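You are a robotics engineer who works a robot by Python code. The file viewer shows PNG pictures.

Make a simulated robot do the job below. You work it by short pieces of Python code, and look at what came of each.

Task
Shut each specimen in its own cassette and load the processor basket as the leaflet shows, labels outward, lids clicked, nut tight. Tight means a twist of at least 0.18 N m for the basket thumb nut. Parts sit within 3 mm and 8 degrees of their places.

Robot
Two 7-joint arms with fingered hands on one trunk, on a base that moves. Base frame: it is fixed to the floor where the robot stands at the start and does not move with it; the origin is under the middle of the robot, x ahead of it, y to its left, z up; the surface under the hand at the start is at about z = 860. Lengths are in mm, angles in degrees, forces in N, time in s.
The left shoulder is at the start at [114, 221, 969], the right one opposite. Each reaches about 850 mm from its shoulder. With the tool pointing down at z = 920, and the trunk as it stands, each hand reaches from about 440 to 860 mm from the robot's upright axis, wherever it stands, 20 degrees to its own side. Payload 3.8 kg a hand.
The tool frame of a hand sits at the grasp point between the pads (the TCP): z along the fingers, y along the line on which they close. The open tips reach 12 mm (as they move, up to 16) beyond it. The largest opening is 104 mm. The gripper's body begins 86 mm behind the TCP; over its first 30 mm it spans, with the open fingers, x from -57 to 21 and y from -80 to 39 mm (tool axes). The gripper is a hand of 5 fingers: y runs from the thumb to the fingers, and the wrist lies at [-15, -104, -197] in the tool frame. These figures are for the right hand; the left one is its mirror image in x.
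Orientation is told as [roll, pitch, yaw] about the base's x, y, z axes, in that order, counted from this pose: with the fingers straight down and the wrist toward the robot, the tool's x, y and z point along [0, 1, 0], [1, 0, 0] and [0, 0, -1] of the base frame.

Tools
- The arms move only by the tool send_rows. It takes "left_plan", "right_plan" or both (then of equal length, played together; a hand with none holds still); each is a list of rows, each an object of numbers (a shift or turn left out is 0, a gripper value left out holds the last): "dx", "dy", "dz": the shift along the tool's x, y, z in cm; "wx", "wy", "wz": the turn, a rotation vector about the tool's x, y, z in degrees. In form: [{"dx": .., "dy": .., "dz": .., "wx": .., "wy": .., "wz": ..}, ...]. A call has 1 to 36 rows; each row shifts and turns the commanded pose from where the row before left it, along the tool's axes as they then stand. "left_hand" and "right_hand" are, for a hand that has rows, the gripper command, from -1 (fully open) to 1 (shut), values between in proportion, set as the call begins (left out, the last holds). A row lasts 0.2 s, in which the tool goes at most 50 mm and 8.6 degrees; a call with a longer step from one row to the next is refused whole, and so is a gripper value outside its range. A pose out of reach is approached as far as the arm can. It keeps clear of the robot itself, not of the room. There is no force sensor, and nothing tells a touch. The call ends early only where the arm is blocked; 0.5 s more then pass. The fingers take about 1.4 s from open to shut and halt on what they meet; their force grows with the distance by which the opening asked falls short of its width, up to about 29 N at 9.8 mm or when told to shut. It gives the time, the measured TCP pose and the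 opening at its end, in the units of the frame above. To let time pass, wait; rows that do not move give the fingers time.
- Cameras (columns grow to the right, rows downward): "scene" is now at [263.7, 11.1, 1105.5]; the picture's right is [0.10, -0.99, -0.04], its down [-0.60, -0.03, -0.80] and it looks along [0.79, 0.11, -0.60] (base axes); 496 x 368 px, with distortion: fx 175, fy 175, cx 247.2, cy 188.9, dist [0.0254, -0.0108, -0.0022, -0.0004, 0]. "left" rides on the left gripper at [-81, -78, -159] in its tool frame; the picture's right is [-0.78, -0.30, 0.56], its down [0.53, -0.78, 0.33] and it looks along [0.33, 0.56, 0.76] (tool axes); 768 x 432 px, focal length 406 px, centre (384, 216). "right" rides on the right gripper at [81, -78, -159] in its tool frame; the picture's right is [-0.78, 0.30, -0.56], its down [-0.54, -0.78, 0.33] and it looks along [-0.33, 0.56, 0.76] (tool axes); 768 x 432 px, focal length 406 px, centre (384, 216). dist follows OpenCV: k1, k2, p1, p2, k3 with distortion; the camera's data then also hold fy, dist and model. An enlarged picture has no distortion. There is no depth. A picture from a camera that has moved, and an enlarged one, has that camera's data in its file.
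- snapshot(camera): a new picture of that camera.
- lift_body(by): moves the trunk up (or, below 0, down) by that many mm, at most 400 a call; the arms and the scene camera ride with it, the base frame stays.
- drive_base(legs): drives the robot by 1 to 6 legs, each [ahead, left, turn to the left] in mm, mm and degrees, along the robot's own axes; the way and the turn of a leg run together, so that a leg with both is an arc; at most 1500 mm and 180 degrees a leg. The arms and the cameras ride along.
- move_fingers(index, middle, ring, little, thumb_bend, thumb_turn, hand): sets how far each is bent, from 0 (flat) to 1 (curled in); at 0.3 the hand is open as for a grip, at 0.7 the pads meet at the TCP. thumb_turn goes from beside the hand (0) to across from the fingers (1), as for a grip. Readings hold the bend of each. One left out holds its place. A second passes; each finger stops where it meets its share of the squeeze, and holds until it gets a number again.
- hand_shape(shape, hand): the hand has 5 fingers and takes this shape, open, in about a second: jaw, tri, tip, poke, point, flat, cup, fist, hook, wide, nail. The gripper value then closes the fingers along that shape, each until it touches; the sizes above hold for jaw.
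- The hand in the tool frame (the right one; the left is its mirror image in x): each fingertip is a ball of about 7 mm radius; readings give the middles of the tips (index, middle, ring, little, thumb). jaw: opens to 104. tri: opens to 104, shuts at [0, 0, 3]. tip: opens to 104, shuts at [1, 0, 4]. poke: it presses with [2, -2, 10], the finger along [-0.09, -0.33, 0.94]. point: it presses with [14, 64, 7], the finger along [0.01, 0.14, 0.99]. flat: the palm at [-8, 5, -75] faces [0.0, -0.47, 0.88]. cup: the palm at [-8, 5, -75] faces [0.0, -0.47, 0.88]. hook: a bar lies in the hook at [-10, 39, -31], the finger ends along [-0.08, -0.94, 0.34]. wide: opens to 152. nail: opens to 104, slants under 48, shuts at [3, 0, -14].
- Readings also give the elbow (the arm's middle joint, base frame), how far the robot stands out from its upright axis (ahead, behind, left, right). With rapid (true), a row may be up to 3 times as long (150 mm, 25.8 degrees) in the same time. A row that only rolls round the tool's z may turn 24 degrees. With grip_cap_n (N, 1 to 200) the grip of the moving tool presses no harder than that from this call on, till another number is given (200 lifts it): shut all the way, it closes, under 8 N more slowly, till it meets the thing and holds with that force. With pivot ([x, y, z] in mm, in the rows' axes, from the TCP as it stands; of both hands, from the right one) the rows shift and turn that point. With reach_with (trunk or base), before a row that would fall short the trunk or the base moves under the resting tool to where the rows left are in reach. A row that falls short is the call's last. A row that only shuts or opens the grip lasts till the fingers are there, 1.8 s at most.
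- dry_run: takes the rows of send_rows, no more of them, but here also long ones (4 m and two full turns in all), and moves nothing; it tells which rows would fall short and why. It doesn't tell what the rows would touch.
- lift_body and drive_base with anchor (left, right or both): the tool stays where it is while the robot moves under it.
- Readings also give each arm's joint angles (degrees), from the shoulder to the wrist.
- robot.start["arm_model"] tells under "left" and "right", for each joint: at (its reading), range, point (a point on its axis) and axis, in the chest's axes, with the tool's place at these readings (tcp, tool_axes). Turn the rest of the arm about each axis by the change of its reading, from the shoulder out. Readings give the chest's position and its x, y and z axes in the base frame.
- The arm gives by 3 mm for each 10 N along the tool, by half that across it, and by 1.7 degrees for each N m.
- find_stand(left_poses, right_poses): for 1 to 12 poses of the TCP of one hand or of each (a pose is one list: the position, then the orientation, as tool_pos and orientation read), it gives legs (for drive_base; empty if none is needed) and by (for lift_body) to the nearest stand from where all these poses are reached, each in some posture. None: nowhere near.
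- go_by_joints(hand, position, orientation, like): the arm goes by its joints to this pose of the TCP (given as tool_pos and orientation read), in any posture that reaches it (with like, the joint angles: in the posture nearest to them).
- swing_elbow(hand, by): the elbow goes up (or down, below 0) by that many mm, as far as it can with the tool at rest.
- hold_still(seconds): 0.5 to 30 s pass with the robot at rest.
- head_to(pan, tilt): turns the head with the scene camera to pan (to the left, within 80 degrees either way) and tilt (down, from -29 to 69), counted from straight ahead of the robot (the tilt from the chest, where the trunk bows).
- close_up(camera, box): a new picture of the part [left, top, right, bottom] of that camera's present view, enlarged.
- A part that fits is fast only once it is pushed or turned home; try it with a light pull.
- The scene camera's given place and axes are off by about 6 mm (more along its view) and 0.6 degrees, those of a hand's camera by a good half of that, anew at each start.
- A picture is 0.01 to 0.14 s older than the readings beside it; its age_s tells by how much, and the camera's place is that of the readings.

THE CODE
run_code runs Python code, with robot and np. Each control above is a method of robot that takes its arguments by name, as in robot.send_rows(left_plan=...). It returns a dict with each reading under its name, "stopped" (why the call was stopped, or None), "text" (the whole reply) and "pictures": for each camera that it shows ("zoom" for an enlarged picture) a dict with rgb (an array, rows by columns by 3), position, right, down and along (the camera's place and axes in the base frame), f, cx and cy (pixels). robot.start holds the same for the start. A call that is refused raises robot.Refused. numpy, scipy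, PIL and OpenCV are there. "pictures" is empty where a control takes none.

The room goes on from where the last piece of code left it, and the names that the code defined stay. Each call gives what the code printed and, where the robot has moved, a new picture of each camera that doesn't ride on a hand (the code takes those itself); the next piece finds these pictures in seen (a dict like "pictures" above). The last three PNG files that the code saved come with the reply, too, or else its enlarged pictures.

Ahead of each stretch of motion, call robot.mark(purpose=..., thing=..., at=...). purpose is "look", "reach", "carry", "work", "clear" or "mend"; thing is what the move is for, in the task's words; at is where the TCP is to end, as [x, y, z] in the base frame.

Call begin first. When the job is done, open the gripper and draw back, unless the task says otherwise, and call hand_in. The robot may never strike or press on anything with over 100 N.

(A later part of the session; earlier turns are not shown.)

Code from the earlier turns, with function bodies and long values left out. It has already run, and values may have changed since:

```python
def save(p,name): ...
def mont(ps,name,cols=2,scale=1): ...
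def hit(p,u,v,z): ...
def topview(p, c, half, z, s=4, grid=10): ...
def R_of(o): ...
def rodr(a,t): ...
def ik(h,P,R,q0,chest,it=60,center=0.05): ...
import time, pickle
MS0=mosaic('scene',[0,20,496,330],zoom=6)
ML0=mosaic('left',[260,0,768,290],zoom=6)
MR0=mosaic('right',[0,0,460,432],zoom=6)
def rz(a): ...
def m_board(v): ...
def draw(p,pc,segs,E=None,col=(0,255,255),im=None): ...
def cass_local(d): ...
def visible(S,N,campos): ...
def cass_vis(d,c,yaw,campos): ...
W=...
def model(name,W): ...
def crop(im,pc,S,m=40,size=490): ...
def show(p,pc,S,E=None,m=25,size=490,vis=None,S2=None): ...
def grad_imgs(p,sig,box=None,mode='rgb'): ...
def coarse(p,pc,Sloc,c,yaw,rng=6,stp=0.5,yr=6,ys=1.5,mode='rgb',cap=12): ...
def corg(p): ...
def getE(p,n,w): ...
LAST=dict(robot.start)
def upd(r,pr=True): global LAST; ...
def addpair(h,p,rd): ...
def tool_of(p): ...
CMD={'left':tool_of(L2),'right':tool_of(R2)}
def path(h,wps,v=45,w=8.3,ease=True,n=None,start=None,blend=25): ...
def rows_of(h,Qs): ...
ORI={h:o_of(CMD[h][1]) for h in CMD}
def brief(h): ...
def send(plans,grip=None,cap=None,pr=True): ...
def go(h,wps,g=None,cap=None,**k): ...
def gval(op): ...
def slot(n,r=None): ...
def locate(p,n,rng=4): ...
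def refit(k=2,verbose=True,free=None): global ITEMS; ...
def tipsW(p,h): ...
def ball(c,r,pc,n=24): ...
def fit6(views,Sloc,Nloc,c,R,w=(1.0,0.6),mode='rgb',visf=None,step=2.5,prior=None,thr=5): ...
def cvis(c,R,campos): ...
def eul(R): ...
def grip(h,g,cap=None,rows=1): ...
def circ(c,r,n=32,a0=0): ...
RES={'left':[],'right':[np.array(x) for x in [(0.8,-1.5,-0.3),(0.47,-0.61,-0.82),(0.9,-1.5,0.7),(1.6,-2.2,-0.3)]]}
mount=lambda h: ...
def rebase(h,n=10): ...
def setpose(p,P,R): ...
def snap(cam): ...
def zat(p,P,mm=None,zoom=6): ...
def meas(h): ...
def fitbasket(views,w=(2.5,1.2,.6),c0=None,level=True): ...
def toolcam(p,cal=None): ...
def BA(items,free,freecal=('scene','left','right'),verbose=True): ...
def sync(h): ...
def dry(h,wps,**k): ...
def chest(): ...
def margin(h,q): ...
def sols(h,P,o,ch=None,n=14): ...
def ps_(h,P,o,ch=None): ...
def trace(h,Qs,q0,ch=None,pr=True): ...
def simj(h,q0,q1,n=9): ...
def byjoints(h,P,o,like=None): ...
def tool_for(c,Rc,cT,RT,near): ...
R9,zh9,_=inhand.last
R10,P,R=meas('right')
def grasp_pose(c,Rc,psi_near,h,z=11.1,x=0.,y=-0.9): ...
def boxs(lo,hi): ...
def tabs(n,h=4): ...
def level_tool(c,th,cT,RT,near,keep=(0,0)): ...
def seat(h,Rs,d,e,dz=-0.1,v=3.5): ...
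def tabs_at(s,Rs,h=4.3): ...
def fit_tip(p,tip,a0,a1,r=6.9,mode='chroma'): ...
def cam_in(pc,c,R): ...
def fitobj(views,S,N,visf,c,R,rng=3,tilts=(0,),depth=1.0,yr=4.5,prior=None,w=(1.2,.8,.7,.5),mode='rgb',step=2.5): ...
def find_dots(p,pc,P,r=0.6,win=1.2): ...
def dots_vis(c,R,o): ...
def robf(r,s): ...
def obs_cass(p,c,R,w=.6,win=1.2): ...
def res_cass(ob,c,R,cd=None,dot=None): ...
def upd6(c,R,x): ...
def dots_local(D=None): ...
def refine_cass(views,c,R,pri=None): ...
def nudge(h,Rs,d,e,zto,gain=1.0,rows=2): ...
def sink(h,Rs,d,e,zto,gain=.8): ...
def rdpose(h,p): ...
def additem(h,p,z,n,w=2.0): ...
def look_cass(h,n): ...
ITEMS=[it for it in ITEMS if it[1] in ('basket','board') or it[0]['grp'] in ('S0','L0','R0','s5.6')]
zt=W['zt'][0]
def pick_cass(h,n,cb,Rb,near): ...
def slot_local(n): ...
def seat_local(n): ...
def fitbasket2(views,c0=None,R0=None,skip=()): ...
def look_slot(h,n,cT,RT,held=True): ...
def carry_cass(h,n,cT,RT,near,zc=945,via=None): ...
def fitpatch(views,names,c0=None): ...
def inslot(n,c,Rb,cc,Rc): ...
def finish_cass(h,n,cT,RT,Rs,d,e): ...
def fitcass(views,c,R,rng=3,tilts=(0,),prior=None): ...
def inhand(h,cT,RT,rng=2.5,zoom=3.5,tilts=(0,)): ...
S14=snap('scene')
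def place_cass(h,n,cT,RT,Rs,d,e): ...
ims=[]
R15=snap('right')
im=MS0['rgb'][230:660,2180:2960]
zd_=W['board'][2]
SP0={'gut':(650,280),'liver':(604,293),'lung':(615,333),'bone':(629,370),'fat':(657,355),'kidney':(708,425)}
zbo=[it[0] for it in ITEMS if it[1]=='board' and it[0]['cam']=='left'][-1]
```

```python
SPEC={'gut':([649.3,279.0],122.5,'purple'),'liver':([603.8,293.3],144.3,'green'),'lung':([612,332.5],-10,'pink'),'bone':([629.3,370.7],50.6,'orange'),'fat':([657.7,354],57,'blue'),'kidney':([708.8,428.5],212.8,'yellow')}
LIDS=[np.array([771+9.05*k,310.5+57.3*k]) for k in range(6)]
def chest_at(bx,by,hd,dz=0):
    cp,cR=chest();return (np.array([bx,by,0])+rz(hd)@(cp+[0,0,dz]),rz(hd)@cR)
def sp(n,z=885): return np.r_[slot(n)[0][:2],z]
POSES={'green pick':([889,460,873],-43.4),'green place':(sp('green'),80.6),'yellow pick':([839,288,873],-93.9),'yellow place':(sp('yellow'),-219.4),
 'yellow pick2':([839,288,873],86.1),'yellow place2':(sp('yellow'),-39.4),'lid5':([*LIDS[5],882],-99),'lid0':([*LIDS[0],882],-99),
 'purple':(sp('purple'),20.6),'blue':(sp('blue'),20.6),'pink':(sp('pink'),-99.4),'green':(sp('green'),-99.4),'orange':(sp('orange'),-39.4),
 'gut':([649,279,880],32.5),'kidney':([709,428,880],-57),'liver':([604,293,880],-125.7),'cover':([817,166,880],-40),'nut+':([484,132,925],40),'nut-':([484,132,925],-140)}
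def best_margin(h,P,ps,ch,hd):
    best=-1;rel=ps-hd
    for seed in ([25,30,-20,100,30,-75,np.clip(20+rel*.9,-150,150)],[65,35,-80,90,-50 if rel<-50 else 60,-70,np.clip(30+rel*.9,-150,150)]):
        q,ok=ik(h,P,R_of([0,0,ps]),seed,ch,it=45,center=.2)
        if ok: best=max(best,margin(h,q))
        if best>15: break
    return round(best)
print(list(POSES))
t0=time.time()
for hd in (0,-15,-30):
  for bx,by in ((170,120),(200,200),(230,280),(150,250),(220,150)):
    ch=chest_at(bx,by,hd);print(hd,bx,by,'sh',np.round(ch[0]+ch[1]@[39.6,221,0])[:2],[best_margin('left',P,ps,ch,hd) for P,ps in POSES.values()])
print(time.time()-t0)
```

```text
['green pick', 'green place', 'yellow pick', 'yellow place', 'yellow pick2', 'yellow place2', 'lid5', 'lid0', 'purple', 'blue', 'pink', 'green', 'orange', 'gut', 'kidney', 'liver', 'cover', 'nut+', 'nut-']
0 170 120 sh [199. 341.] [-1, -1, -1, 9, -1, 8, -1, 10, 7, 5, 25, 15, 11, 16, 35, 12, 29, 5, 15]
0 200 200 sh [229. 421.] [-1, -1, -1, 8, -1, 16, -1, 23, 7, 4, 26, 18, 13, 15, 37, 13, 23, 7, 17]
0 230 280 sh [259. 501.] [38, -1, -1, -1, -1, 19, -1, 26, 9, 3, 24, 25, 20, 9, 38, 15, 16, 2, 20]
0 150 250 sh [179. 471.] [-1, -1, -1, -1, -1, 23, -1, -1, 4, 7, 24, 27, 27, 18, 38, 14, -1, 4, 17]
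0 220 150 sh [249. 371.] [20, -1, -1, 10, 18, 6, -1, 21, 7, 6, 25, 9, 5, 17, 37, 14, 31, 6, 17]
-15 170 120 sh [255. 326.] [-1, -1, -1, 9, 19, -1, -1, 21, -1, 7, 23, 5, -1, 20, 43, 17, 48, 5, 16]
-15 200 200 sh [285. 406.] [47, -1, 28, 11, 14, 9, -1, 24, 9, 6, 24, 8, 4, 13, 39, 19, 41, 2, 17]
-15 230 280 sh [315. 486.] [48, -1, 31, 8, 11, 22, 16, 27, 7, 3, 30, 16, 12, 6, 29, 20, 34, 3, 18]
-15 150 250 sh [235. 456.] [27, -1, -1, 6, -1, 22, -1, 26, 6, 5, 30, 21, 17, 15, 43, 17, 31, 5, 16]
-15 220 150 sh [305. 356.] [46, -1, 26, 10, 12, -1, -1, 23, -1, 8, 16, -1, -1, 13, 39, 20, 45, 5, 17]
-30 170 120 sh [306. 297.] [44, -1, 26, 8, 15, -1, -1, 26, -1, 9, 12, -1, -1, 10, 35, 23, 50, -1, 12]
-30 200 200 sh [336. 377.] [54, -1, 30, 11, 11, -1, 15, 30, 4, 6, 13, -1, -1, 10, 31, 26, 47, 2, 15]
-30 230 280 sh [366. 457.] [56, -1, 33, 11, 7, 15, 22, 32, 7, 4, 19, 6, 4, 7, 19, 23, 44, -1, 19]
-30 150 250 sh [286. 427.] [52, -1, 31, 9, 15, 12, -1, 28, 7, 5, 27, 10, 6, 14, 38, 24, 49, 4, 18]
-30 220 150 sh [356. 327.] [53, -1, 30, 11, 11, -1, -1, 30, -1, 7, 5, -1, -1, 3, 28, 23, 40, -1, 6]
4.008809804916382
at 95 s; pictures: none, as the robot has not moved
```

```python
def bm(h,P,ps,ch,hd,roll=0):
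    best=-1;rel=(ps-hd)*(1 if h=='left' else -1)
    seeds=([25,30,-20,100,30,-75,20+rel*.9],[65,35,-80,90,-50 if rel>50 else 60,-70,40+rel*.9],[90,20,-110,90,-90 if rel>30 else 100,-70,60+rel*.5],[10,50,20,100,60,-80,rel*.9])
    for seed in seeds:
        seed=np.array(seed,float);seed[6]=np.clip(seed[6],-150,150)
        q,ok=ik(h,P,R_of([roll,0,ps]),seed,ch,it=50,center=.25)
        if ok and q[5]<5: best=max(best,margin(h,q))
        if best>14: break
    return round(best)
def tasks(ch,hd):
    M={};c={}
    def m(h,P,ps):
        k=(h,tuple(np.round(P)),round(ps))
        if k not in c: c[k]=bm(h,P,ps,ch,hd)
        return c[k]
    def opt(name,P,Q,pairs,hands=('left','right')):
        best=(-2,)
        for h in hands:
            for a,b in pairs:
                v=m(h,P,a)
                if v>best[0]: v=min(v,m(h,Q,b))
                if v>best[0]: best=(v,h[0],round(a),round(b))
        M[name]=best
    opt('green',[889,460,873],sp('green'),[(-43.4,80.6),(-223.4,-99.4),(136.6,260.6)])
    opt('yellow',[839,288,873],sp('yellow'),[(-93.9,-219.4),(86.1,-39.4)])
    for k,n,pl in ((5,'purple',(20.6,-159.4)),(4,'blue',(20.6,-159.4)),(3,'orange',(-39.4,140.6)),(2,'yellow',(-39.4,140.6)),(1,'green',(-99.4,80.6)),(0,'pink',(-99.4,80.6))):
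        opt('lid'+n,[*LIDS[k],882],sp(n),[(a,b) for a in (-99,81) for b in pl])
    return M
t0=time.time();out=[]
for dz in (0,):
 for hd in (0,-15,-30,-45):
  for bx in (140,190,240):
   for by in (150,230,310,390):
    if (328+.154*by-bx)<130: continue
    M=tasks(chest_at(bx,by,hd,dz),hd);out.append((sorted(v[0] for v in M.values()),hd,bx,by,dz,M))
out.sort(key=lambda o:o[0],reverse=True)
for o in out[:8]: print(o)
print(time.time()-t0)
```

```text
([4, 14, 14, 16, 17, 22, 22, 25], -45, 240, 390, 0, {'green': (4, 'l', 137, 261), 'yellow': (17, 'l', -94, -219), 'lidpurple': (22, 'l', -99, -159), 'lidblue': (22, 'l', -99, -159), 'lidorange': (14, 'l', -99, -39), 'lidyellow': (14, 'l', -99, -39), 'lidgreen': (16, 'l', -99, -99), 'lidpink': (25, 'l', -99, -99)})
([4, 8, 11, 16, 18, 21, 22, 22], -30, 240, 310, 0, {'green': (4, 'l', 137, 261), 'yellow': (16, 'l', -94, -219), 'lidpurple': (22, 'l', -99, -159), 'lidblue': (21, 'l', -99, -159), 'lidorange': (8, 'l', -99, -39), 'lidyellow': (18, 'l', -99, -39), 'lidgreen': (11, 'l', -99, -99), 'lidpink': (22, 'l', -99, -99)})
([2, 4, 4, 13, 17, 18, 20, 21], -45, 190, 310, 0, {'green': (4, 'l', 137, 261), 'yellow': (18, 'l', -94, -219), 'lidpurple': (21, 'l', -99, -159), 'lidblue': (20, 'l', -99, -159), 'lidorange': (2, 'l', -99, -39), 'lidyellow': (13, 'l', -99, -39), 'lidgreen': (4, 'l', -99, -99), 'lidpink': (17, 'l', -99, -99)})
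([-1, 16, 19, 20, 20, 20, 22, 36], -45, 140, 390, 0, {'green': (-1, 'l', -43, 81), 'yellow': (16, 'l', -94, -219), 'lidpurple': (20, 'l', -99, -159), 'lidblue': (20, 'l', -99, -159), 'lidorange': (19, 'l', -99, -39), 'lidyellow': (20, 'l', -99, -39), 'lidgreen': (22, 'l', -99, -99), 'lidpink': (36, 'l', -99, -99)})
([-1, 15, 16, 17, 18, 20, 23, 30], -30, 140, 310, 0, {'green': (-1, 'l', -43, 81), 'yellow': (15, 'l', -94, -219), 'lidpurple': (18, 'l', 81, -159), 'lidblue': (17, 'l', -99, -159), 'lidorange': (16, 'l', -99, -39), 'lidyellow': (23, 'l', -99, -39), 'lidgreen': (20, 'l', -99, -99), 'lidpink': (30, 'l', -99, -99)})
([-1, 15, 15, 16, 18, 21, 21, 30], -45, 190, 390, 0, {'green': (-1, 'l', -43, 81), 'yellow': (15, 'l', -94, -219), 'lidpurple': (21, 'l', -99, -159), 'lidblue': (21, 'l', -99, -159), 'lidorange': (15, 'l', -99, -39), 'lidyellow': (16, 'l', -99, -39), 'lidgreen': (18, 'l', -99, -99), 'lidpink': (30, 'l', -99, -99)})
([-1, 11, 14, 15, 20, 20, 20, 29], -30, 190, 310, 0, {'green': (-1, 'l', -43, 81), 'yellow': (14, 'l', -94, -219), 'lidpurple': (20, 'l', -99, -159), 'lidblue': (20, 'l', -99, -159), 'lidorange': (11, 'l', -99, -39), 'lidyellow': (20, 'l', -99, -39), 'lidgreen': (15, 'l', -99, -99), 'lidpink': (29, 'l', -99, -99)})
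([-1, 9, 16, 18, 20, 21, 21, 28], -15, 240, 310, 0, {'green': (-1, 'l', -43, 81), 'yellow': (9, 'l', 86, -39), 'lidpurple': (18, 'l', -99, -159), 'lidblue': (21, 'l', -99, -159), 'lidorange': (16, 'l', -99, -39), 'lidyellow': (21, 'l', -99, -39), 'lidgreen': (20, 'l', -99, -99), 'lidpink': (28, 'l', -99, -99)})
75.24940371513367
at 95 s; pictures: none, as the robot has not moved
```

```python
for stand in ((160,330,-30,0),(160,330,-30,100),(160,250,-15,0),(190,280,-20,80)):
    ch=chest_at(*stand);print(stand)
    for roll in (0,20,-20):
        s1=sols('left',sp('green',881),[roll,0,80.6],ch,n=24);s2=sols('left',[889,460,873],[roll,0,-43.4],ch,n=12)
        print('  ',roll,'place',[(np.round(q).astype(int).tolist(),round(margin('left',q))) for q in s1[:2]],'pick',[(np.round(q).astype(int).tolist(),round(margin('left',q))) for q in s2[:1]])
pc=corg(S14);print('wall foot',hit(corg(MS0),2*410,2*348,zt),hit(corg(MS0),2*790,2*372,zt))
```

```text
(160, 330, -30, 0)
   0 place [([91, -5, -113, 83, -78, 102, 18], 13)] pick [([46, 62, -46, 66, 85, -46, -23], 64)]
   20 place [([102, -10, -129, 73, -49, 93, -9], 13), ([81, 0, -102, 73, -78, 111, 1], 4)] pick [([24, 49, -13, 82, 40, -54, -15], 61)]
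   -20 place [([92, -11, -117, 88, -87, 105, 36], 10), ([91, -10, -116, 88, 92, -105, -144], 10)] pick [([65, 56, -72, 38, -53, 57, 135], 36)]
(160, 330, -30, 100)
   0 place [([76, -7, -115, 70, -92, 99, 13], 16), ([80, -9, -120, 70, 94, -96, -167], 5)] pick [([33, 36, -5, 49, 59, -53, -43], 47)]
   20 place [([63, -4, -95, 58, -99, 111, -8], 4)] pick [([33, 53, -42, 67, 45, -33, -5], 65)]
   -20 place [([72, -11, -116, 74, -107, 105, 31], 10), ([66, -9, -110, 74, 65, -110, -151], 5)] pick []
(160, 250, -15, 0)
   0 place [([85, -4, -108, 93, 90, -109, -165], 6), ([85, -4, -108, 93, -91, 109, 15], 6)] pick [([72, 42, -75, 38, -73, 48, 134], 36)]
   20 place [([83, -3, -106, 81, -80, 110, -3], 5), ([102, -12, -125, 81, 123, -93, 170], 2)] pick [([60, 50, -62, 64, 64, -40, -21], 62)]
   -20 place [([99, -15, -121, 99, -87, 99, 35], 8), ([87, -10, -114, 99, 82, -110, -146], 5)] pick []
(190, 280, -20, 80)
   0 place [] pick [([55, 50, -66, 51, 99, -38, -40], 49)]
   20 place [([67, -5, -102, 71, -94, 111, -3], 4)] pick [([36, 48, -41, 70, 47, -38, -15], 68)]
   -20 place [([71, -13, -117, 85, -109, 110, 35], 5), ([69, -12, -115, 85, 68, -112, -146], 3)] pick []
wall foot [1004.86  640.33  860.8 ] [906.46  52.64 860.8 ]
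at 95 s; pictures: none, as the robot has not moved
```

```python
P0=CMD['left'][0]
robot.mark(purpose='clear',thing='orange cassette',at=[520,175,985])
go('left',[(P0+[0,0,55],ORI['left']),([525,190,985],-25)],blend=20)
robot.mark(purpose='reach',thing='green cassette',at=[889,460,873])
r=upd(robot.drive_base(legs=[[70,364,-30]]))
r=upd(robot.head_to(pan=20,tilt=50),False)
```

```text
t=96.6 left pos [524.0, 189.8, 986.0] ori [-0.2, -0.2, -24.8] open 37.9 tips [-0.2, 27.5, 4.0] [-0.3, -26.4, 3.0] q [30.3, 24.8, -11.5, 108.9, 36.4, -90.3, -1.5]
clock: 99.6
left_tool_pos: [706.0, 233.5, 986.7]
left_orientation: [-0.2, -0.1, -55.0]
left_opening: 37.9
left_shape: tip
left_bend: [0.54, 0.93, 0.95, 0.96, 0.56, 1.0]
left_fingertips: [[-0.2, 27.5, 4.0], [8.9, -3.3, -47.0], [24.0, -6.4, -56.4], [36.0, -8.8, -62.0], [-0.3, -26.4, 3.0]]
left_joint angles: [30.3, 24.8, -11.6, 108.8, 36.5, -90.3, -1.6]
left_elbow: [477.8, 539.1, 1004.4]
right_tool_pos: [422.6, -153.4, 1011.3]
right_orientation: [0.2, 0.2, -19.9]
right_opening: 37.8
right_shape: tip
right_bend: [0.55, 0.93, 0.95, 0.96, 0.55, 1.0]
right_fingertips: [[-0.6, 26.2, 4.0], [-8.9, -4.0, -46.9], [-24.5, -7.2, -55.3], [-36.9, -7.4, -61.9], [0.3, -25.4, 3.0]]
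right_joint angles: [78.0, 81.6, -77.0, 120.7, 66.7, -57.3, 34.9]
right_elbow: [-7.9, -154.9, 1216.8]
trunk travel left (down, up): [-303.0, 153.0]
robot x, y, heading: [162.4, 335.3, -30.1]
stands out: [574.0, 346.0, 408.0, 574.0]
chest position: [148.9, 338.5, 1232.0]
chest axes: [[0.8636, -0.5002, -0.0634], [0.5012, 0.8653, 0.0005], [0.0546, -0.0322, 0.998]]
head pan, tilt: [5.1, 50.1]
at 101 s; pictures: scene
```

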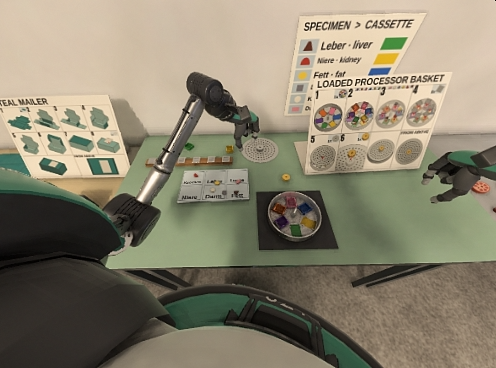

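```python
ORI['left'][2]=-55;ORI['right'][2]=-20
sync('left');sync('right');RES['left']=[];RES['right']=[]
S16=snap('scene');zb16=zat(S16,W['basket'][:3]);zd16=zat(S16,W['board'][:3])
c,Rb,ib=fitbasket2([zb16]);print('basket off',c-W['basket'][:3],eul(Rb),ib['inl'])
def fitboard(views,w=(3,1.5,.7)):
    b=W['board'];S=m_board(np.r_[0,0,0,0,b[4:]]);N=np.tile([[0,0,1.],[0,0,1.]],(len(S),1,1));pc=corg(views[0])
    bb=coarse(views[0],cam_in(pc,b[:3],rz(b[3])),S,[0,0,0.],0,rng=6,stp=.5,yr=0,ys=1)
    return fit6(views,S,N,b[:3]+rz(b[3])@bb[1],rz(b[3]),w=w,mode='line',step=6,prior=[8,8,8,.2,.2,3],visf=lambda *a:np.ones(len(S),bool))
c,Rb,ib=fitboard([zd16]);print('board off',c-W['board'][:3],eul(Rb),W['board'][3],ib['inl'])
L16=snap('left');mont([zb16,zd16,L16],'a.png')
g=W['green'];y=W['yellow'];sg=sp('green');sy=sp('yellow')
dry('left',[([g[0],g[1],930],-43.4),([g[0],g[1],873],-43.4),([g[0],g[1],950],-43.4),([sg[0],sg[1],950],80.6),(sg,80.6)])
dry('left',[([y[0],y[1],930],-93.9),([y[0],y[1],873],-93.9),([y[0],y[1],950],-93.9),([sy[0],sy[1],950],-219.4),(sy,-219.4)])
dry('left',[([y[0],y[1],930],86.1),([y[0],y[1],873],86.1),([y[0],y[1],950],86.1),([sy[0],sy[1],950],-39.4),(sy,-39.4)])
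```

```text
sync left [181.18  44.12   1.87] [-0.14 -0.13  0.02]
sync right [-47.27 137.29   1.12] [0.13 0.14 0.12]
basket off [ 0.47 -0.24 -0.24] [-0.11 -0.06 -9.43] 0.6958333333333333
board off [ 0.62 -0.22 -0.15] [ 0.02  0.03 -8.07] -8.050698650537562 0.9952380952380953
left 27 rows: left hand would fall short: row 22, 23, 24, 25 (row 22: joint 6, 7 at its end (1 is at the shoulder); short by 4.0 mm and 1.0 degrees; another posture of the arm reaches the last pose; with reach_with the robot looks for a place from which the rows are in reach)
left 25 rows: every row is in reach
left 19 rows: left hand would fall short: row 9 (row 9: the arm is stretched; short by 6.0 mm and 2.0 degrees; another posture of the arm reaches the last pose; with reach_with the robot looks for a place from which the rows are in reach)
at 101 s; pictures: scene, a.png
```

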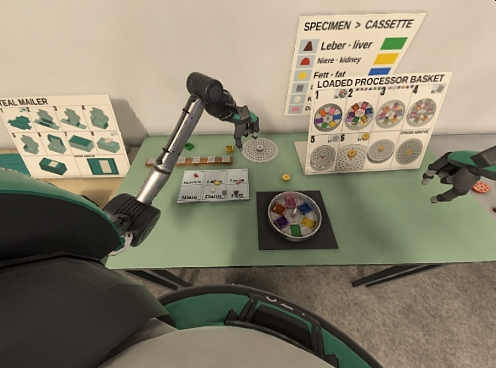

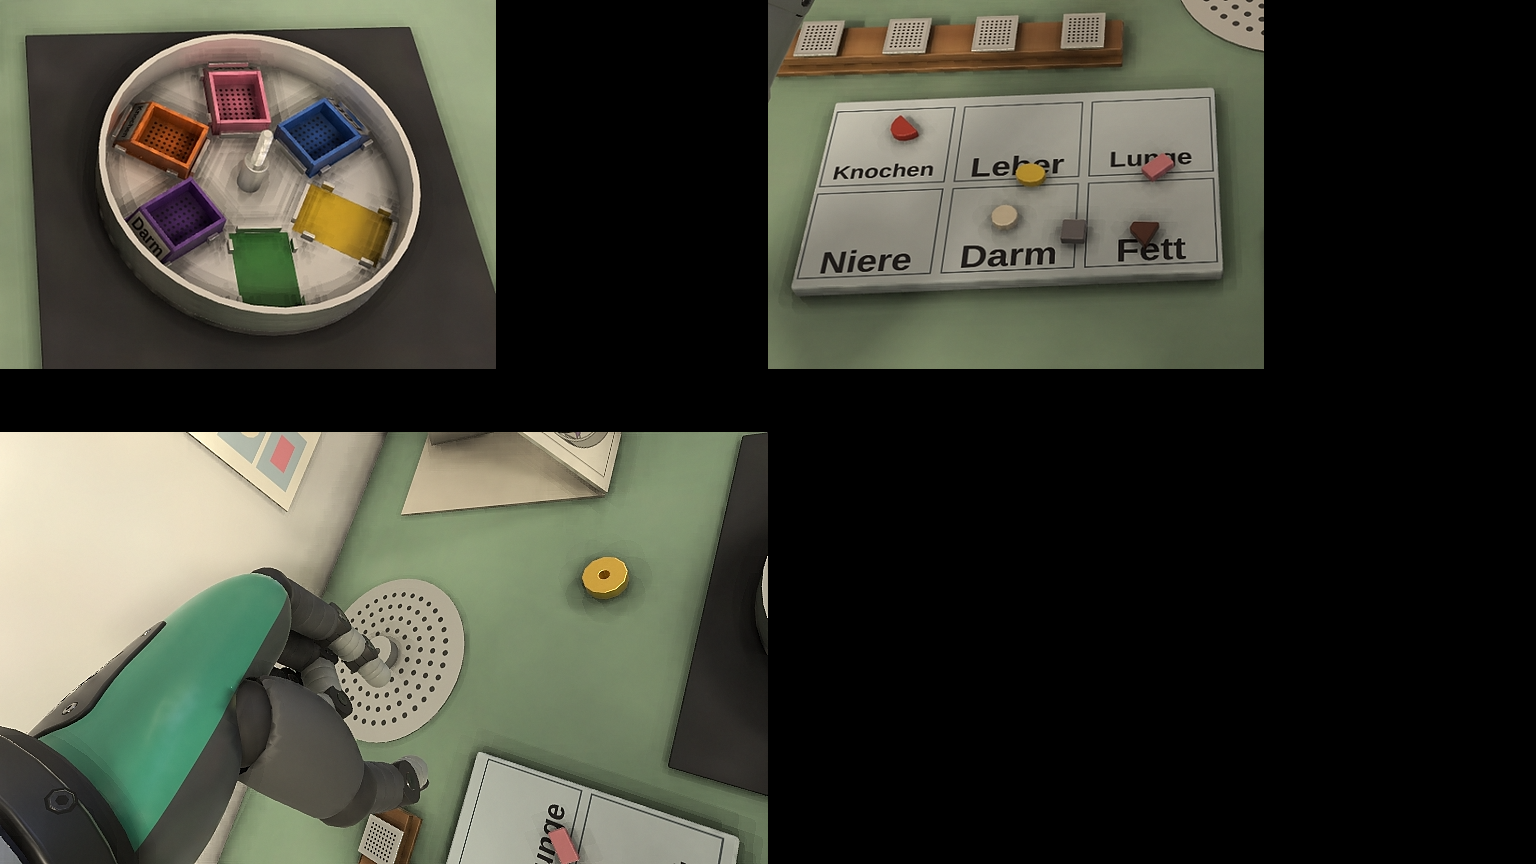

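```python
base=[([g[0],g[1],930],-43.4),([g[0],g[1],873],-43.4),([g[0],g[1],935],-43.4)]
for zc,via in ((918,([450,260,930],50)),(915,([440,230,920],45)),(915,([480,300,940],30))):
    dry('left',base+[via,([sg[0],sg[1],zc],78),([sg[0],sg[1],895],80.6),([sg[0],sg[1],880],80.6)],blend=20)
Qs=path('left',base+[([450,260,930],50),([sg[0],sg[1],918],78),([sg[0],sg[1],880],80.6)],blend=20)
o,m=trace('left',Qs,LAST['left_joint angles']);print(np.round(o[-6:]))
o,m=trace('left',Qs[8:],[46,62,-46,66,85,-46,-23]);print(np.round(o[::3]))
```

```text
left 26 rows: left hand would fall short: row 21, 22, 23, 24, 25 (row 21: joint 6, 7 at its end (1 is at the shoulder); short by 37.0 mm and 8.0 degrees; another posture of the arm reaches the last pose; with reach_with the robot looks for a place from which the rows are in reach)
left 26 rows: left hand would fall short: row 20, 21, 22, 23, 24, 25 (row 20: joint 6, 7 at its end (1 is at the shoulder); short by 11.0 mm and 2.0 degrees; another posture of the arm reaches the last pose; with reach_with the robot looks for a place from which the rows are in reach)
left 27 rows: left hand would fall short: row 21, 22, 23, 24, 25, 26 (row 21: joint 6, 7 at its end (1 is at the shoulder); short by 9.0 mm and 3.0 degrees; another posture of the arm reaches the last pose; with reach_with the robot looks for a place from which the rows are in reach)
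left margins [28, 31, 35, 38, 41, 44, 46, 50, 48, 48, 48, 37, 28, 21, 15, 8, 3, 3, 4, -1, -1, -1, -1, -1, -1, -1] end [ 120.  -21. -145.   83.  144.  -75.  170.]
[[  88.   26. -103.  120.   77. -113.  170.]
 [  88.   18. -102.  106.   82. -113.  170.]
 [  89.    7. -104.   89.   89. -113.  170.]
 [ 130.  -21. -141.   92.  144.  -74.  170.]
 [ 123.  -21. -143.   85.  145.  -76.  170.]
 [ 120.  -21. -145.   83.  144.  -75.  170.]]
left margins [64, 61, 48, 37, 28, 20, 15, 12, 3, 3, 4, -1, -1, -1, -1, -1, -1, -1] end [ 120.  -21. -145.   83.  144.  -75.  170.]
[[  49.   65.  -45.   69.   84.  -51.  -20.]
 [  41.   78.  -49.  107.   53.  -54.   44.]
 [  41.   70.  -52.  129.   32.  -87.   87.]
 [  81.   50.  -98.  133.   48. -112.  139.]
 [  88.   26. -103.  120.   77. -113.  170.]
 [ 130.  -21. -141.   92.  144.  -74.  170.]]
at 101 s; pictures: scene
```

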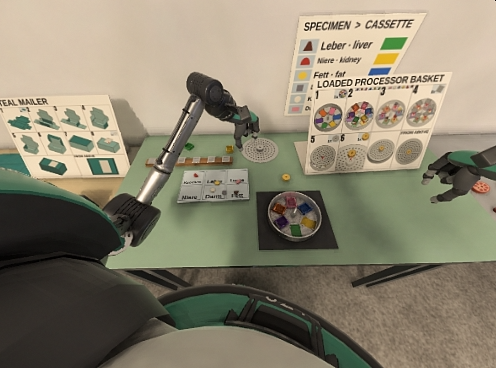

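```python
for ro in (15,25,32):
    base=[([g[0],g[1],930],[ro,0,-43.4]),([g[0],g[1],873],[ro,0,-43.4]),([g[0],g[1],935],[ro,0,-43.4])]
    wp=base+[([470,270,935],[ro,0,45]),([sg[0]-4,sg[1]+4,925],[ro,0,78]),([sg[0],sg[1],895],[ro,0,80.6]),([sg[0],sg[1],880],[ro,0,80.6])]
    print(ro);dry('left',wp,blend=20);o,m=trace('left',path('left',wp,blend=20),LAST['left_joint angles'])
    ps_('left',sp('green',881),[ro,0,80.6])
```

```text
15
left 26 rows: every row is in reach
left margins [28, 32, 36, 39, 43, 47, 51, 56, 53, 48, 41, 33, 24, 13, 2, 3, 4, 5, 6, 9, 3, 3, 2, 2, 2, 2] end [ 110.  -17. -138.   75.  140.  -85.  170.]
left [436.14 140.26 881.  ] [15, 0, 80.6] [([110, -17, -138, 75, 140, -85, 170], 2)]
25
left 26 rows: every row is in reach
left margins [28, 32, 36, 40, 44, 48, 53, 59, 55, 47, 38, 28, 17, 6, 4, 5, 3, -1, -1, -1, -1, -1, -1, -1, -1, 2] end [  93.   -6. -120.   68.  123. -101.  170.]
left [436.14 140.26 881.  ] [25, 0, 80.6] [([81, -1, -102, 68, -75, 112, -5], 3), ([93, -6, -120, 68, 123, -101, 170], 2)]
32
left 26 rows: every row is in reach
left margins [28, 32, 36, 40, 43, 47, 51, 56, 53, 45, 36, 24, 13, 3, 5, 5, 2, -1, -1, -1, -1, -1, -1, -1, 2, 6] end [  85.   -3. -110.   62.  116. -109.  166.]
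left [436.14 140.26 881.  ] [32, 0, 80.6] [([98, -11, -132, 63, -41, 98, -22], 12)]
at 101 s; pictures: scene
```

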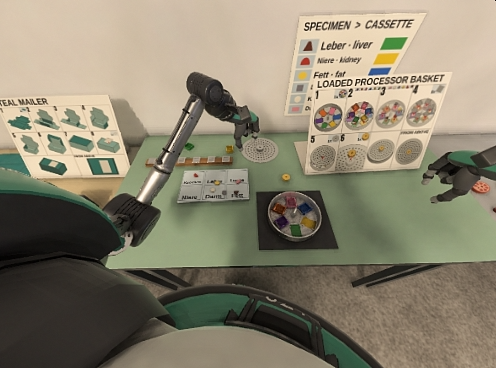

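```python
c=W['yellow']
robot.mark(purpose='reach',thing='yellow cassette',at=[839,288,873])
go('left',[([c[0]-5,c[1],935],c[2]-90),([c[0],c[1],900],c[2]-90),([c[0],c[1],892],c[2]-90)],blend=22,g=gval(41))
cb,Rb=look_cass('left','yellow');p,z,i=look_cass.last
zlid0=zat(p,[*LIDS[0],875],zoom=4);pLid0=p
mont([p]+i['ims']+[zlid0],'a.png')
```

```text
t=102.6 left pos [840.3, 287.3, 892.4] ori [0.1, 0.2, -93.8] open 38.2 tips [-0.2, 27.5, 4.0] [-0.1, -27.6, 2.7] q [55.6, 25.3, -14.1, 44.3, 61.8, -83.7, -72.9]
yellow [838.09 287.62 859.12] [ 0.02 -0.24 -3.69] W [840.09 288.3   -3.74] inl 0.97 42 0.01 res [array([-0.93,  2.16,  2.45]), array([ 0.21, -1.  ,  0.4 ])]
at 103 s; pictures: scene, a.png
```

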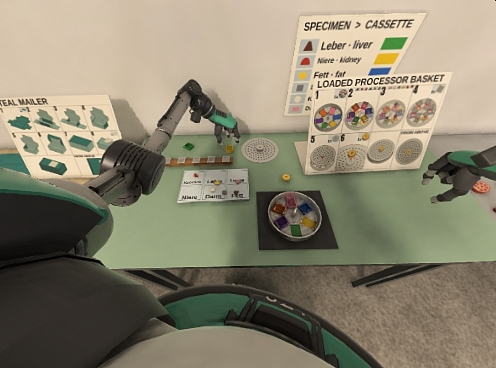

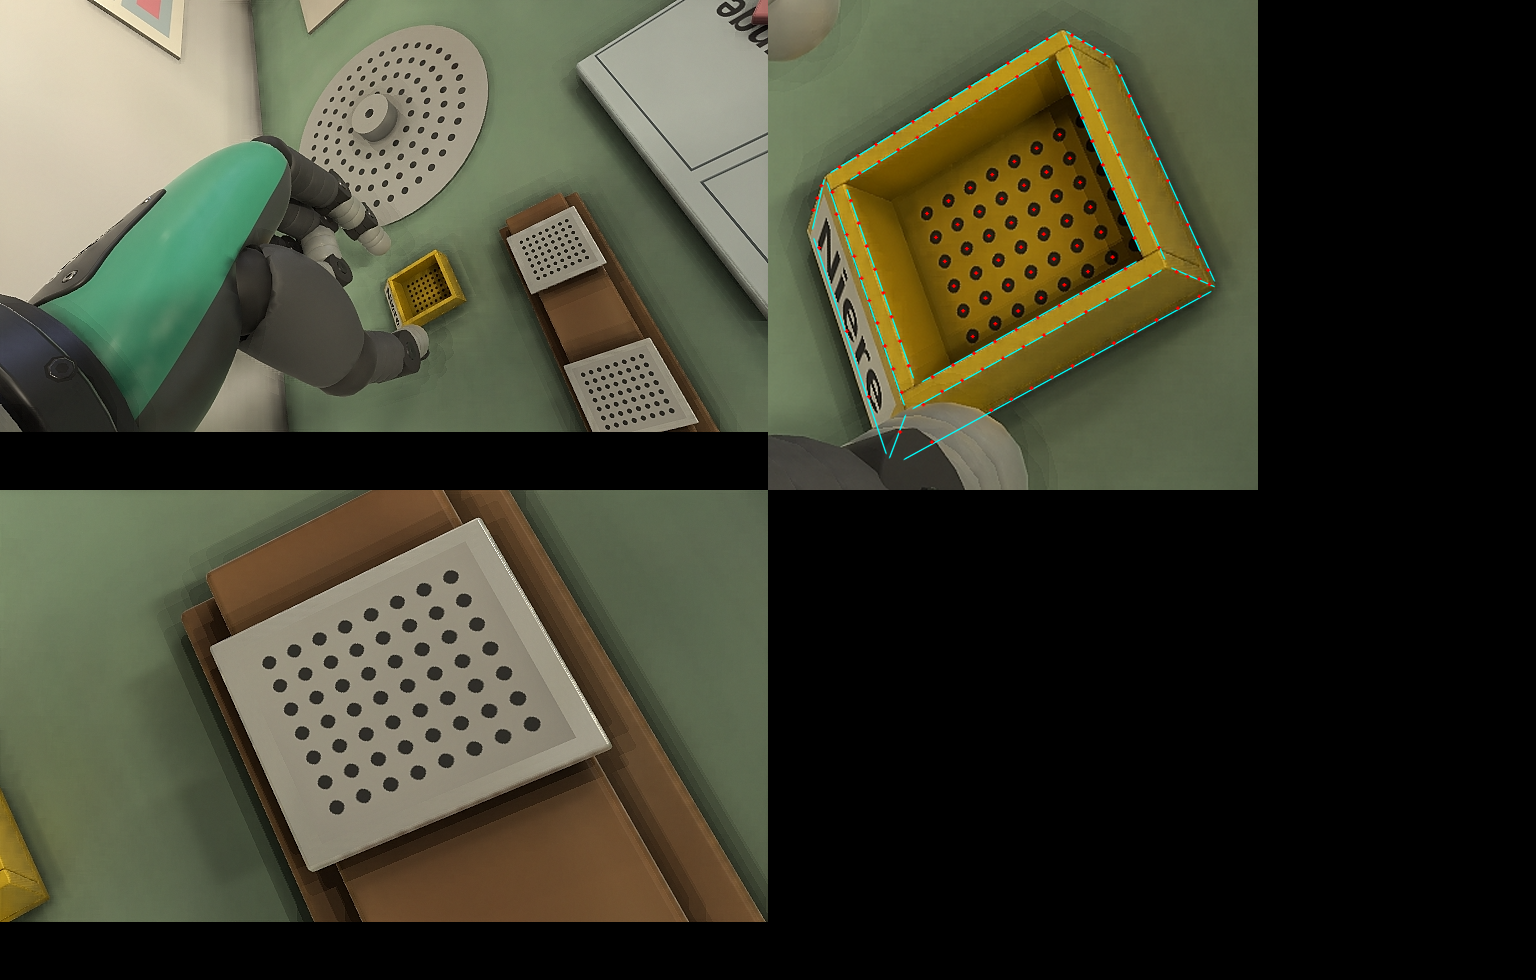

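```python
zcov0=zat(p,[817,166,870],mm=165)
cT,RT=pick_cass('left','yellow',cb,Rb,-94)
if cT[2]<13 and inhand.last[2]['inl']>.75:
    carry_cass('left','yellow',cT,RT,-219,zc=945)
    cT,RT,s_,Rs,d,e=look_slot('left','yellow',cT,RT)
    mont(look_slot.ims,'a.png')
```

```text
t=103.4 left pos [840.1, 285.9, 871.5] ori [0.2, -0.1, -93.8] open 38.4 tips [-0.2, 27.5, 4.0] [-0.1, -27.6, 2.7] q [55.3, 24.3, -14.1, 41.0, 61.6, -81.3, -75.4]
t=104.7 left pos [839.2, 286.3, 871.2] ori [0.2, -0.2, -93.8] open 20.3 tips [0.3, 19.7, 5.2] [-0.1, -19.0, 2.9] q [55.3, 24.3, -14.1, 41.2, 61.7, -81.3, -75.4]
in hand [-1.37  0.89 12.32] turned by [-0.01 -0.06  0.31] med 0.068 inl 0.92 n 107 42 0.013
t=109.0 left pos [452.5, 92.1, 888.1] ori [0.1, 0.0, 141.0] open 19.2 tips [0.4, 19.2, 5.2] [-0.1, -19.0, 2.9] q [75.9, -1.3, -89.6, 61.0, 104.3, -103.7, -124.1]
in hand [-1.2   0.44 12.25] turned by [ 1.06 -0.16 -0.78] med 0.081 inl 0.95 n 108 35 0.012
basket seen off by [-0.87  1.06  0.37] [ 0.25 -0.16 -9.46] n 490 225 inl 0.76 sd [0.04 0.02 0.08]
cassette in slot frame [0.39 1.89 8.46] [ 1.03 -0.07  0.88] res [array([1.37, 0.07, 0.06]), array([-0.76, -0.64, -1.83])]
at 109 s; pictures: scene, a.png
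```

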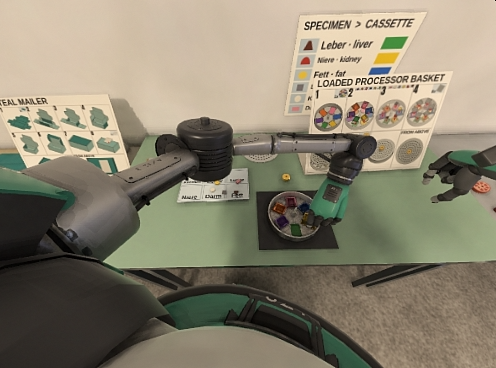

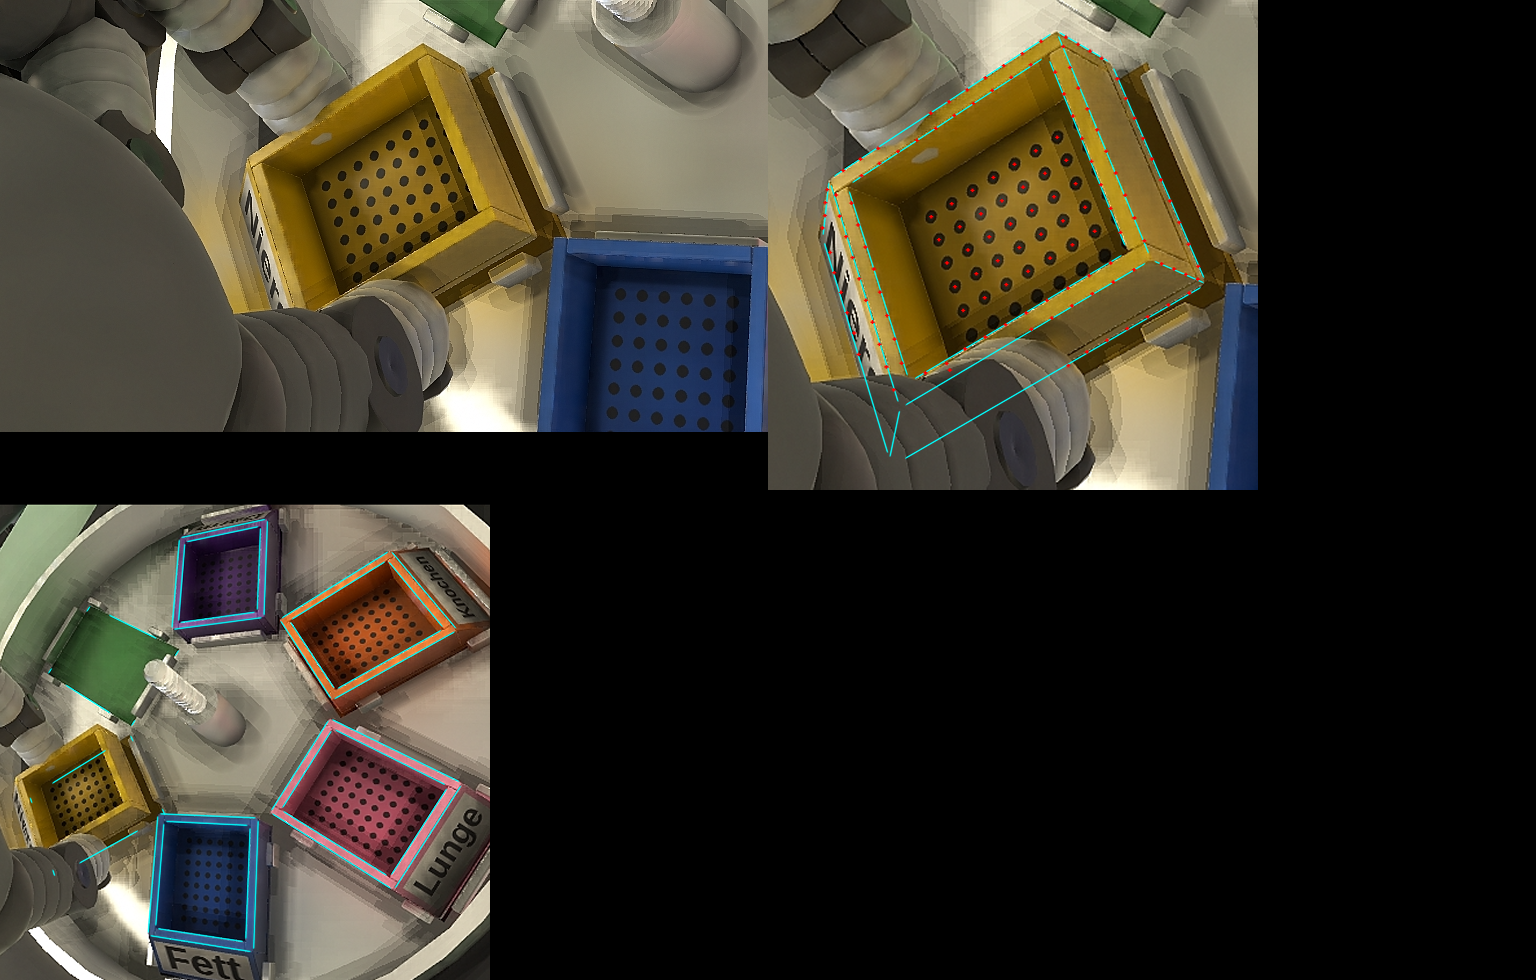

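```python
cT,RT,s_,Rs,d,e=place_cass('left','yellow',cT,RT,Rs,d,e)
```

```text
t=109.6 left pos [452.8, 94.0, 887.3] ori [0.2, -0.1, 140.2] open 19.2 tips [0.4, 19.2, 5.2] [-0.1, -19.0, 2.9] q [75.6, -1.1, -89.8, 61.6, 104.0, -103.6, -124.4]
in hand [-1.11  0.51 12.42] turned by [ 0.02  0.06 -0.01] med 0.075 inl 0.93 n 105 35 0.014
basket seen off by [-0.1   0.46  0.21] [ 0.35 -0.18 -9.55] n 493 224 inl 0.78 sd [0.04 0.02 0.08]
cassette in slot frame [ 0.19 -0.58  5.97] [ 1.08 -0.23  0.1 ] res [array([-0.09,  0.04,  0.06]), array([ 0.51,  0.06, -0.07])]
t=110.7 left pos [453.4, 95.0, 881.8] ori [0.2, -0.1, 140.2] open 19.4 tips [0.4, 19.2, 5.2] [-0.1, -19.0, 2.9] q [75.1, -1.2, -90.1, 60.9, 103.5, -103.3, -125.1]
in hand [-1.11  0.17 11.66] turned by [ 0.14 -0.1   0.04] med 0.086 inl 0.84 n 100 35 0.014
basket seen off by [-0.8  -0.14  0.13] [ 0.3  -0.18 -9.64] n 489 218 inl 0.76 sd [0.04 0.02 0.08]
cassette in slot frame [-0.83  0.47  0.89] [ 1.21 -0.08  0.06] res [array([0.66, 0.96, 0.04]), array([0.65, 1.24, 0.29])]
t=112.2 left pos [453.4, 94.1, 880.3] ori [0.1, -0.1, 140.4] open 38.9 tips [-0.6, 28.2, 3.9] [0.0, -28.1, 2.3] q [75.1, -1.3, -90.1, 60.5, 103.4, -103.4, -125.3]
in hand [-0.4   0.83 12.19] turned by [-0.75  0.24 -0.  ] med 0.071 inl 0.87 n 119 35 0.013
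basket seen off by [-1.8   0.04  0.45] [ 0.27 -0.13 -9.65] n 503 220 inl 0.72 sd [0.04 0.02 0.08]
cassette in slot frame [-0.62  0.69  0.  ] [ 0.48 -0.28  0.08] res [array([3.13, 1.21, 0.  ]), array([ 0.65,  0.34, -1.21])]
RELEASED
at 112 s; pictures: scene, a.png
```

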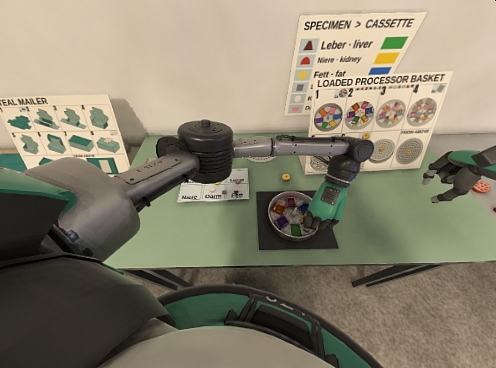

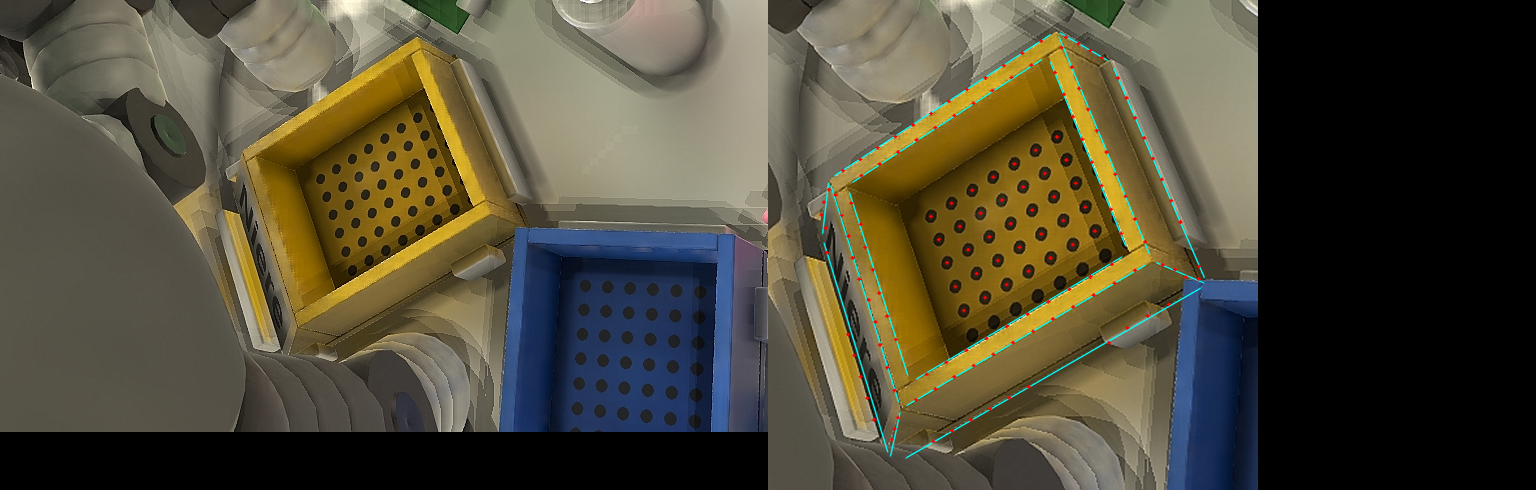

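```python
c=W['green'];P0=CMD['left'][0];ro=20
wps=[(P0+[0,0,68],ORI['left']),([c[0]-12,c[1]-10,945],[ro,0,c[2]-95]),([c[0],c[1],900],[ro,0,c[2]-90]),([c[0],c[1],892],[ro,0,c[2]-90])]
dry('left',wps,blend=22)
dry('left',wps+[([c[0],c[1],935],[ro,0,-43.4]),([470,270,935],[ro,0,45]),([sg[0]-4,sg[1]+4,925],[ro,0,78]),([sg[0],sg[1],895],[ro,0,80.6]),([sg[0],sg[1],880],[ro,0,80.6])],blend=22)
robot.mark(purpose='reach',thing='green cassette',at=[889,460,873])
go('left',wps,blend=22,g=gval(41))
cb,Rb=look_cass('left','green');p,z,i=look_cass.last
mont([p]+i['ims'],'a.png')
```

```text
left 25 rows: every row is in reach
left 21 rows: every row is in reach
t=117.7 left pos [889.6, 461.0, 889.9] ori [19.9, -0.4, -43.5] open 38.8 tips [0.1, 26.9, 3.6] [0.0, -28.1, 2.3] q [68.3, 70.8, -82.5, 82.6, 57.8, -36.4, 8.2]
green [890.09 461.3  861.76] [ 0.54 -0.53 46.91] W [890.35 461.62  46.61] inl 0.89 30 0.019 res [array([-1.79, -0.64, -0.43]), array([-0.75, -0.62, -2.1 ])]
at 118 s; pictures: scene, a.png
```

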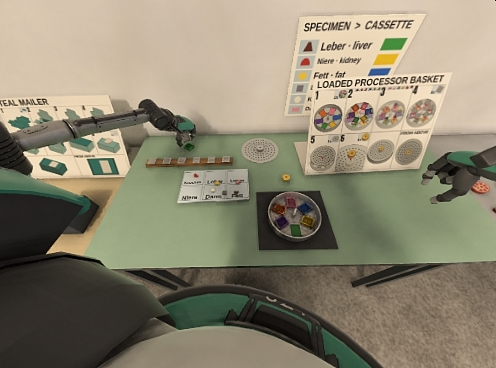

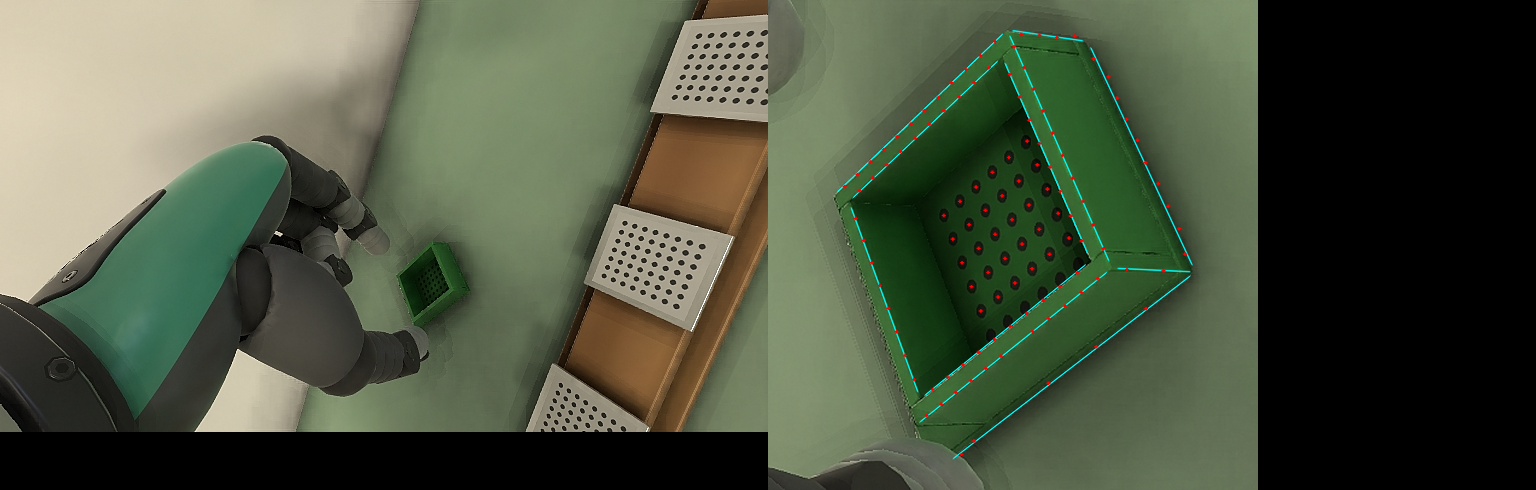

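```python
zlid2=zat(p,[*LIDS[2],875],zoom=2.8);pLid2=p
o=np.array([ro,0,eul(Rb)[2]-90]);Rg=R_of(o)
ballc=np.r_[cb[:2],(cb[2]+zt)/2+7.6]+rz(eul(Rb)[2])@[1,0,0]
go('left',[(ballc-Rg@[0,-.6,3.5],o)],v=11);grip('left',1,cap=4,rows=4)
P,R=CMD['left'];cT,RT=inhand('left',R.T@(cb-P),R.T@rz(eul(Rb)[2]),rng=3.5);print('ball in cass',RT.T@(np.array([0,-.6,3.5])-cT))
s,th=slot('green');Pt,ot=level_tool(s+[0,0,8.5],th,cT,RT,80,keep=(ro,0));print(Pt,ot)
wps=[(P+[0,0,60],o),([470,270,935],[ro,0,45]),([Pt[0]-5,Pt[1]+4,925],ot-[0,0,2]),(Pt+[0,0,7],ot),(Pt,ot)]
dry('left',wps+[(Pt-[0,0,9],ot)],blend=22);oq,m=trace('left',path('left',wps,blend=22),LAST['left_joint angles'])
mont([inhand.last[1],inhand.last[2]['ims'][0]],'a.png')
```

```text
t=118.5 left pos [890.4, 460.0, 872.0] ori [19.9, -0.1, -43.0] open 39.2 tips [0.1, 26.9, 3.6] [0.8, -28.7, 3.0] q [66.6, 68.9, -82.7, 80.2, 56.1, -34.6, 9.9]
t=119.8 left pos [890.7, 458.5, 872.5] ori [19.9, -0.4, -43.0] open 20.5 tips [-0.4, 18.5, 3.9] [1.0, -20.3, 3.7] q [66.5, 69.0, -82.7, 80.3, 55.9, -34.4, 10.0]
in hand [-5.4  -0.88 10.92] turned by [1.45 0.35 0.4 ] med 0.073 inl 0.81 n 88 25 0.015
ball in cass [ 2.59 -0.06  8.81]
[434.97 141.34 889.72] [20.    0.   80.53]
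left 18 rows: every row is in reach
left margins [61, 54, 44, 36, 30, 23, 12, 3, 4, 5, 7, 10, 9, 6, 3, 2, 2, 2] end [ 104.  -11. -131.   73.  134.  -92.  170.]
at 120 s; pictures: scene, a.png
```

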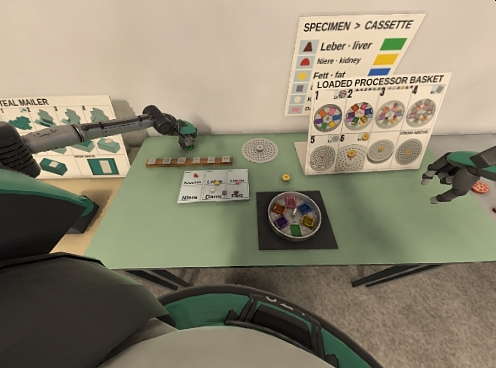

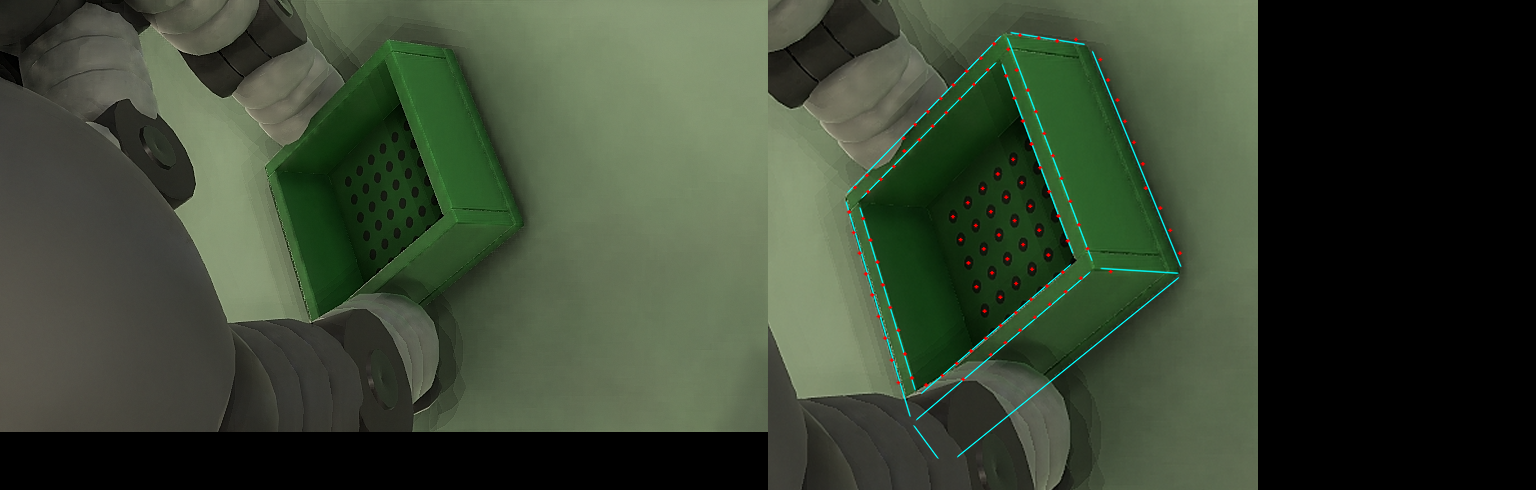

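```python
robot.mark(purpose='carry',thing='green cassette',at=[435,141,881])
go('left',[(P+[0,0,20],o)],v=10)
cT0=cT.copy();cT,RT=inhand('left',cT,RT);print('ball in cass',RT.T@(np.array([0,-.6,3.5])-cT))
mont([inhand.last[1],inhand.last[2]['ims'][0]],'a.png')
```

```text
t=121.1 left pos [892.2, 461.8, 891.3] ori [19.9, -0.1, -43.0] open 19.8 tips [-0.4, 18.5, 3.9] [1.0, -21.6, 2.7] q [68.0, 70.4, -81.6, 81.9, 58.0, -36.9, 7.9]
in hand [-5.17 -0.59 12.18] turned by [-0.61 -0.55 -0.21] med 0.083 inl 0.89 n 94 25 0.022
ball in cass [1.85 0.16 9.93]
at 121 s; pictures: scene, a.png
```

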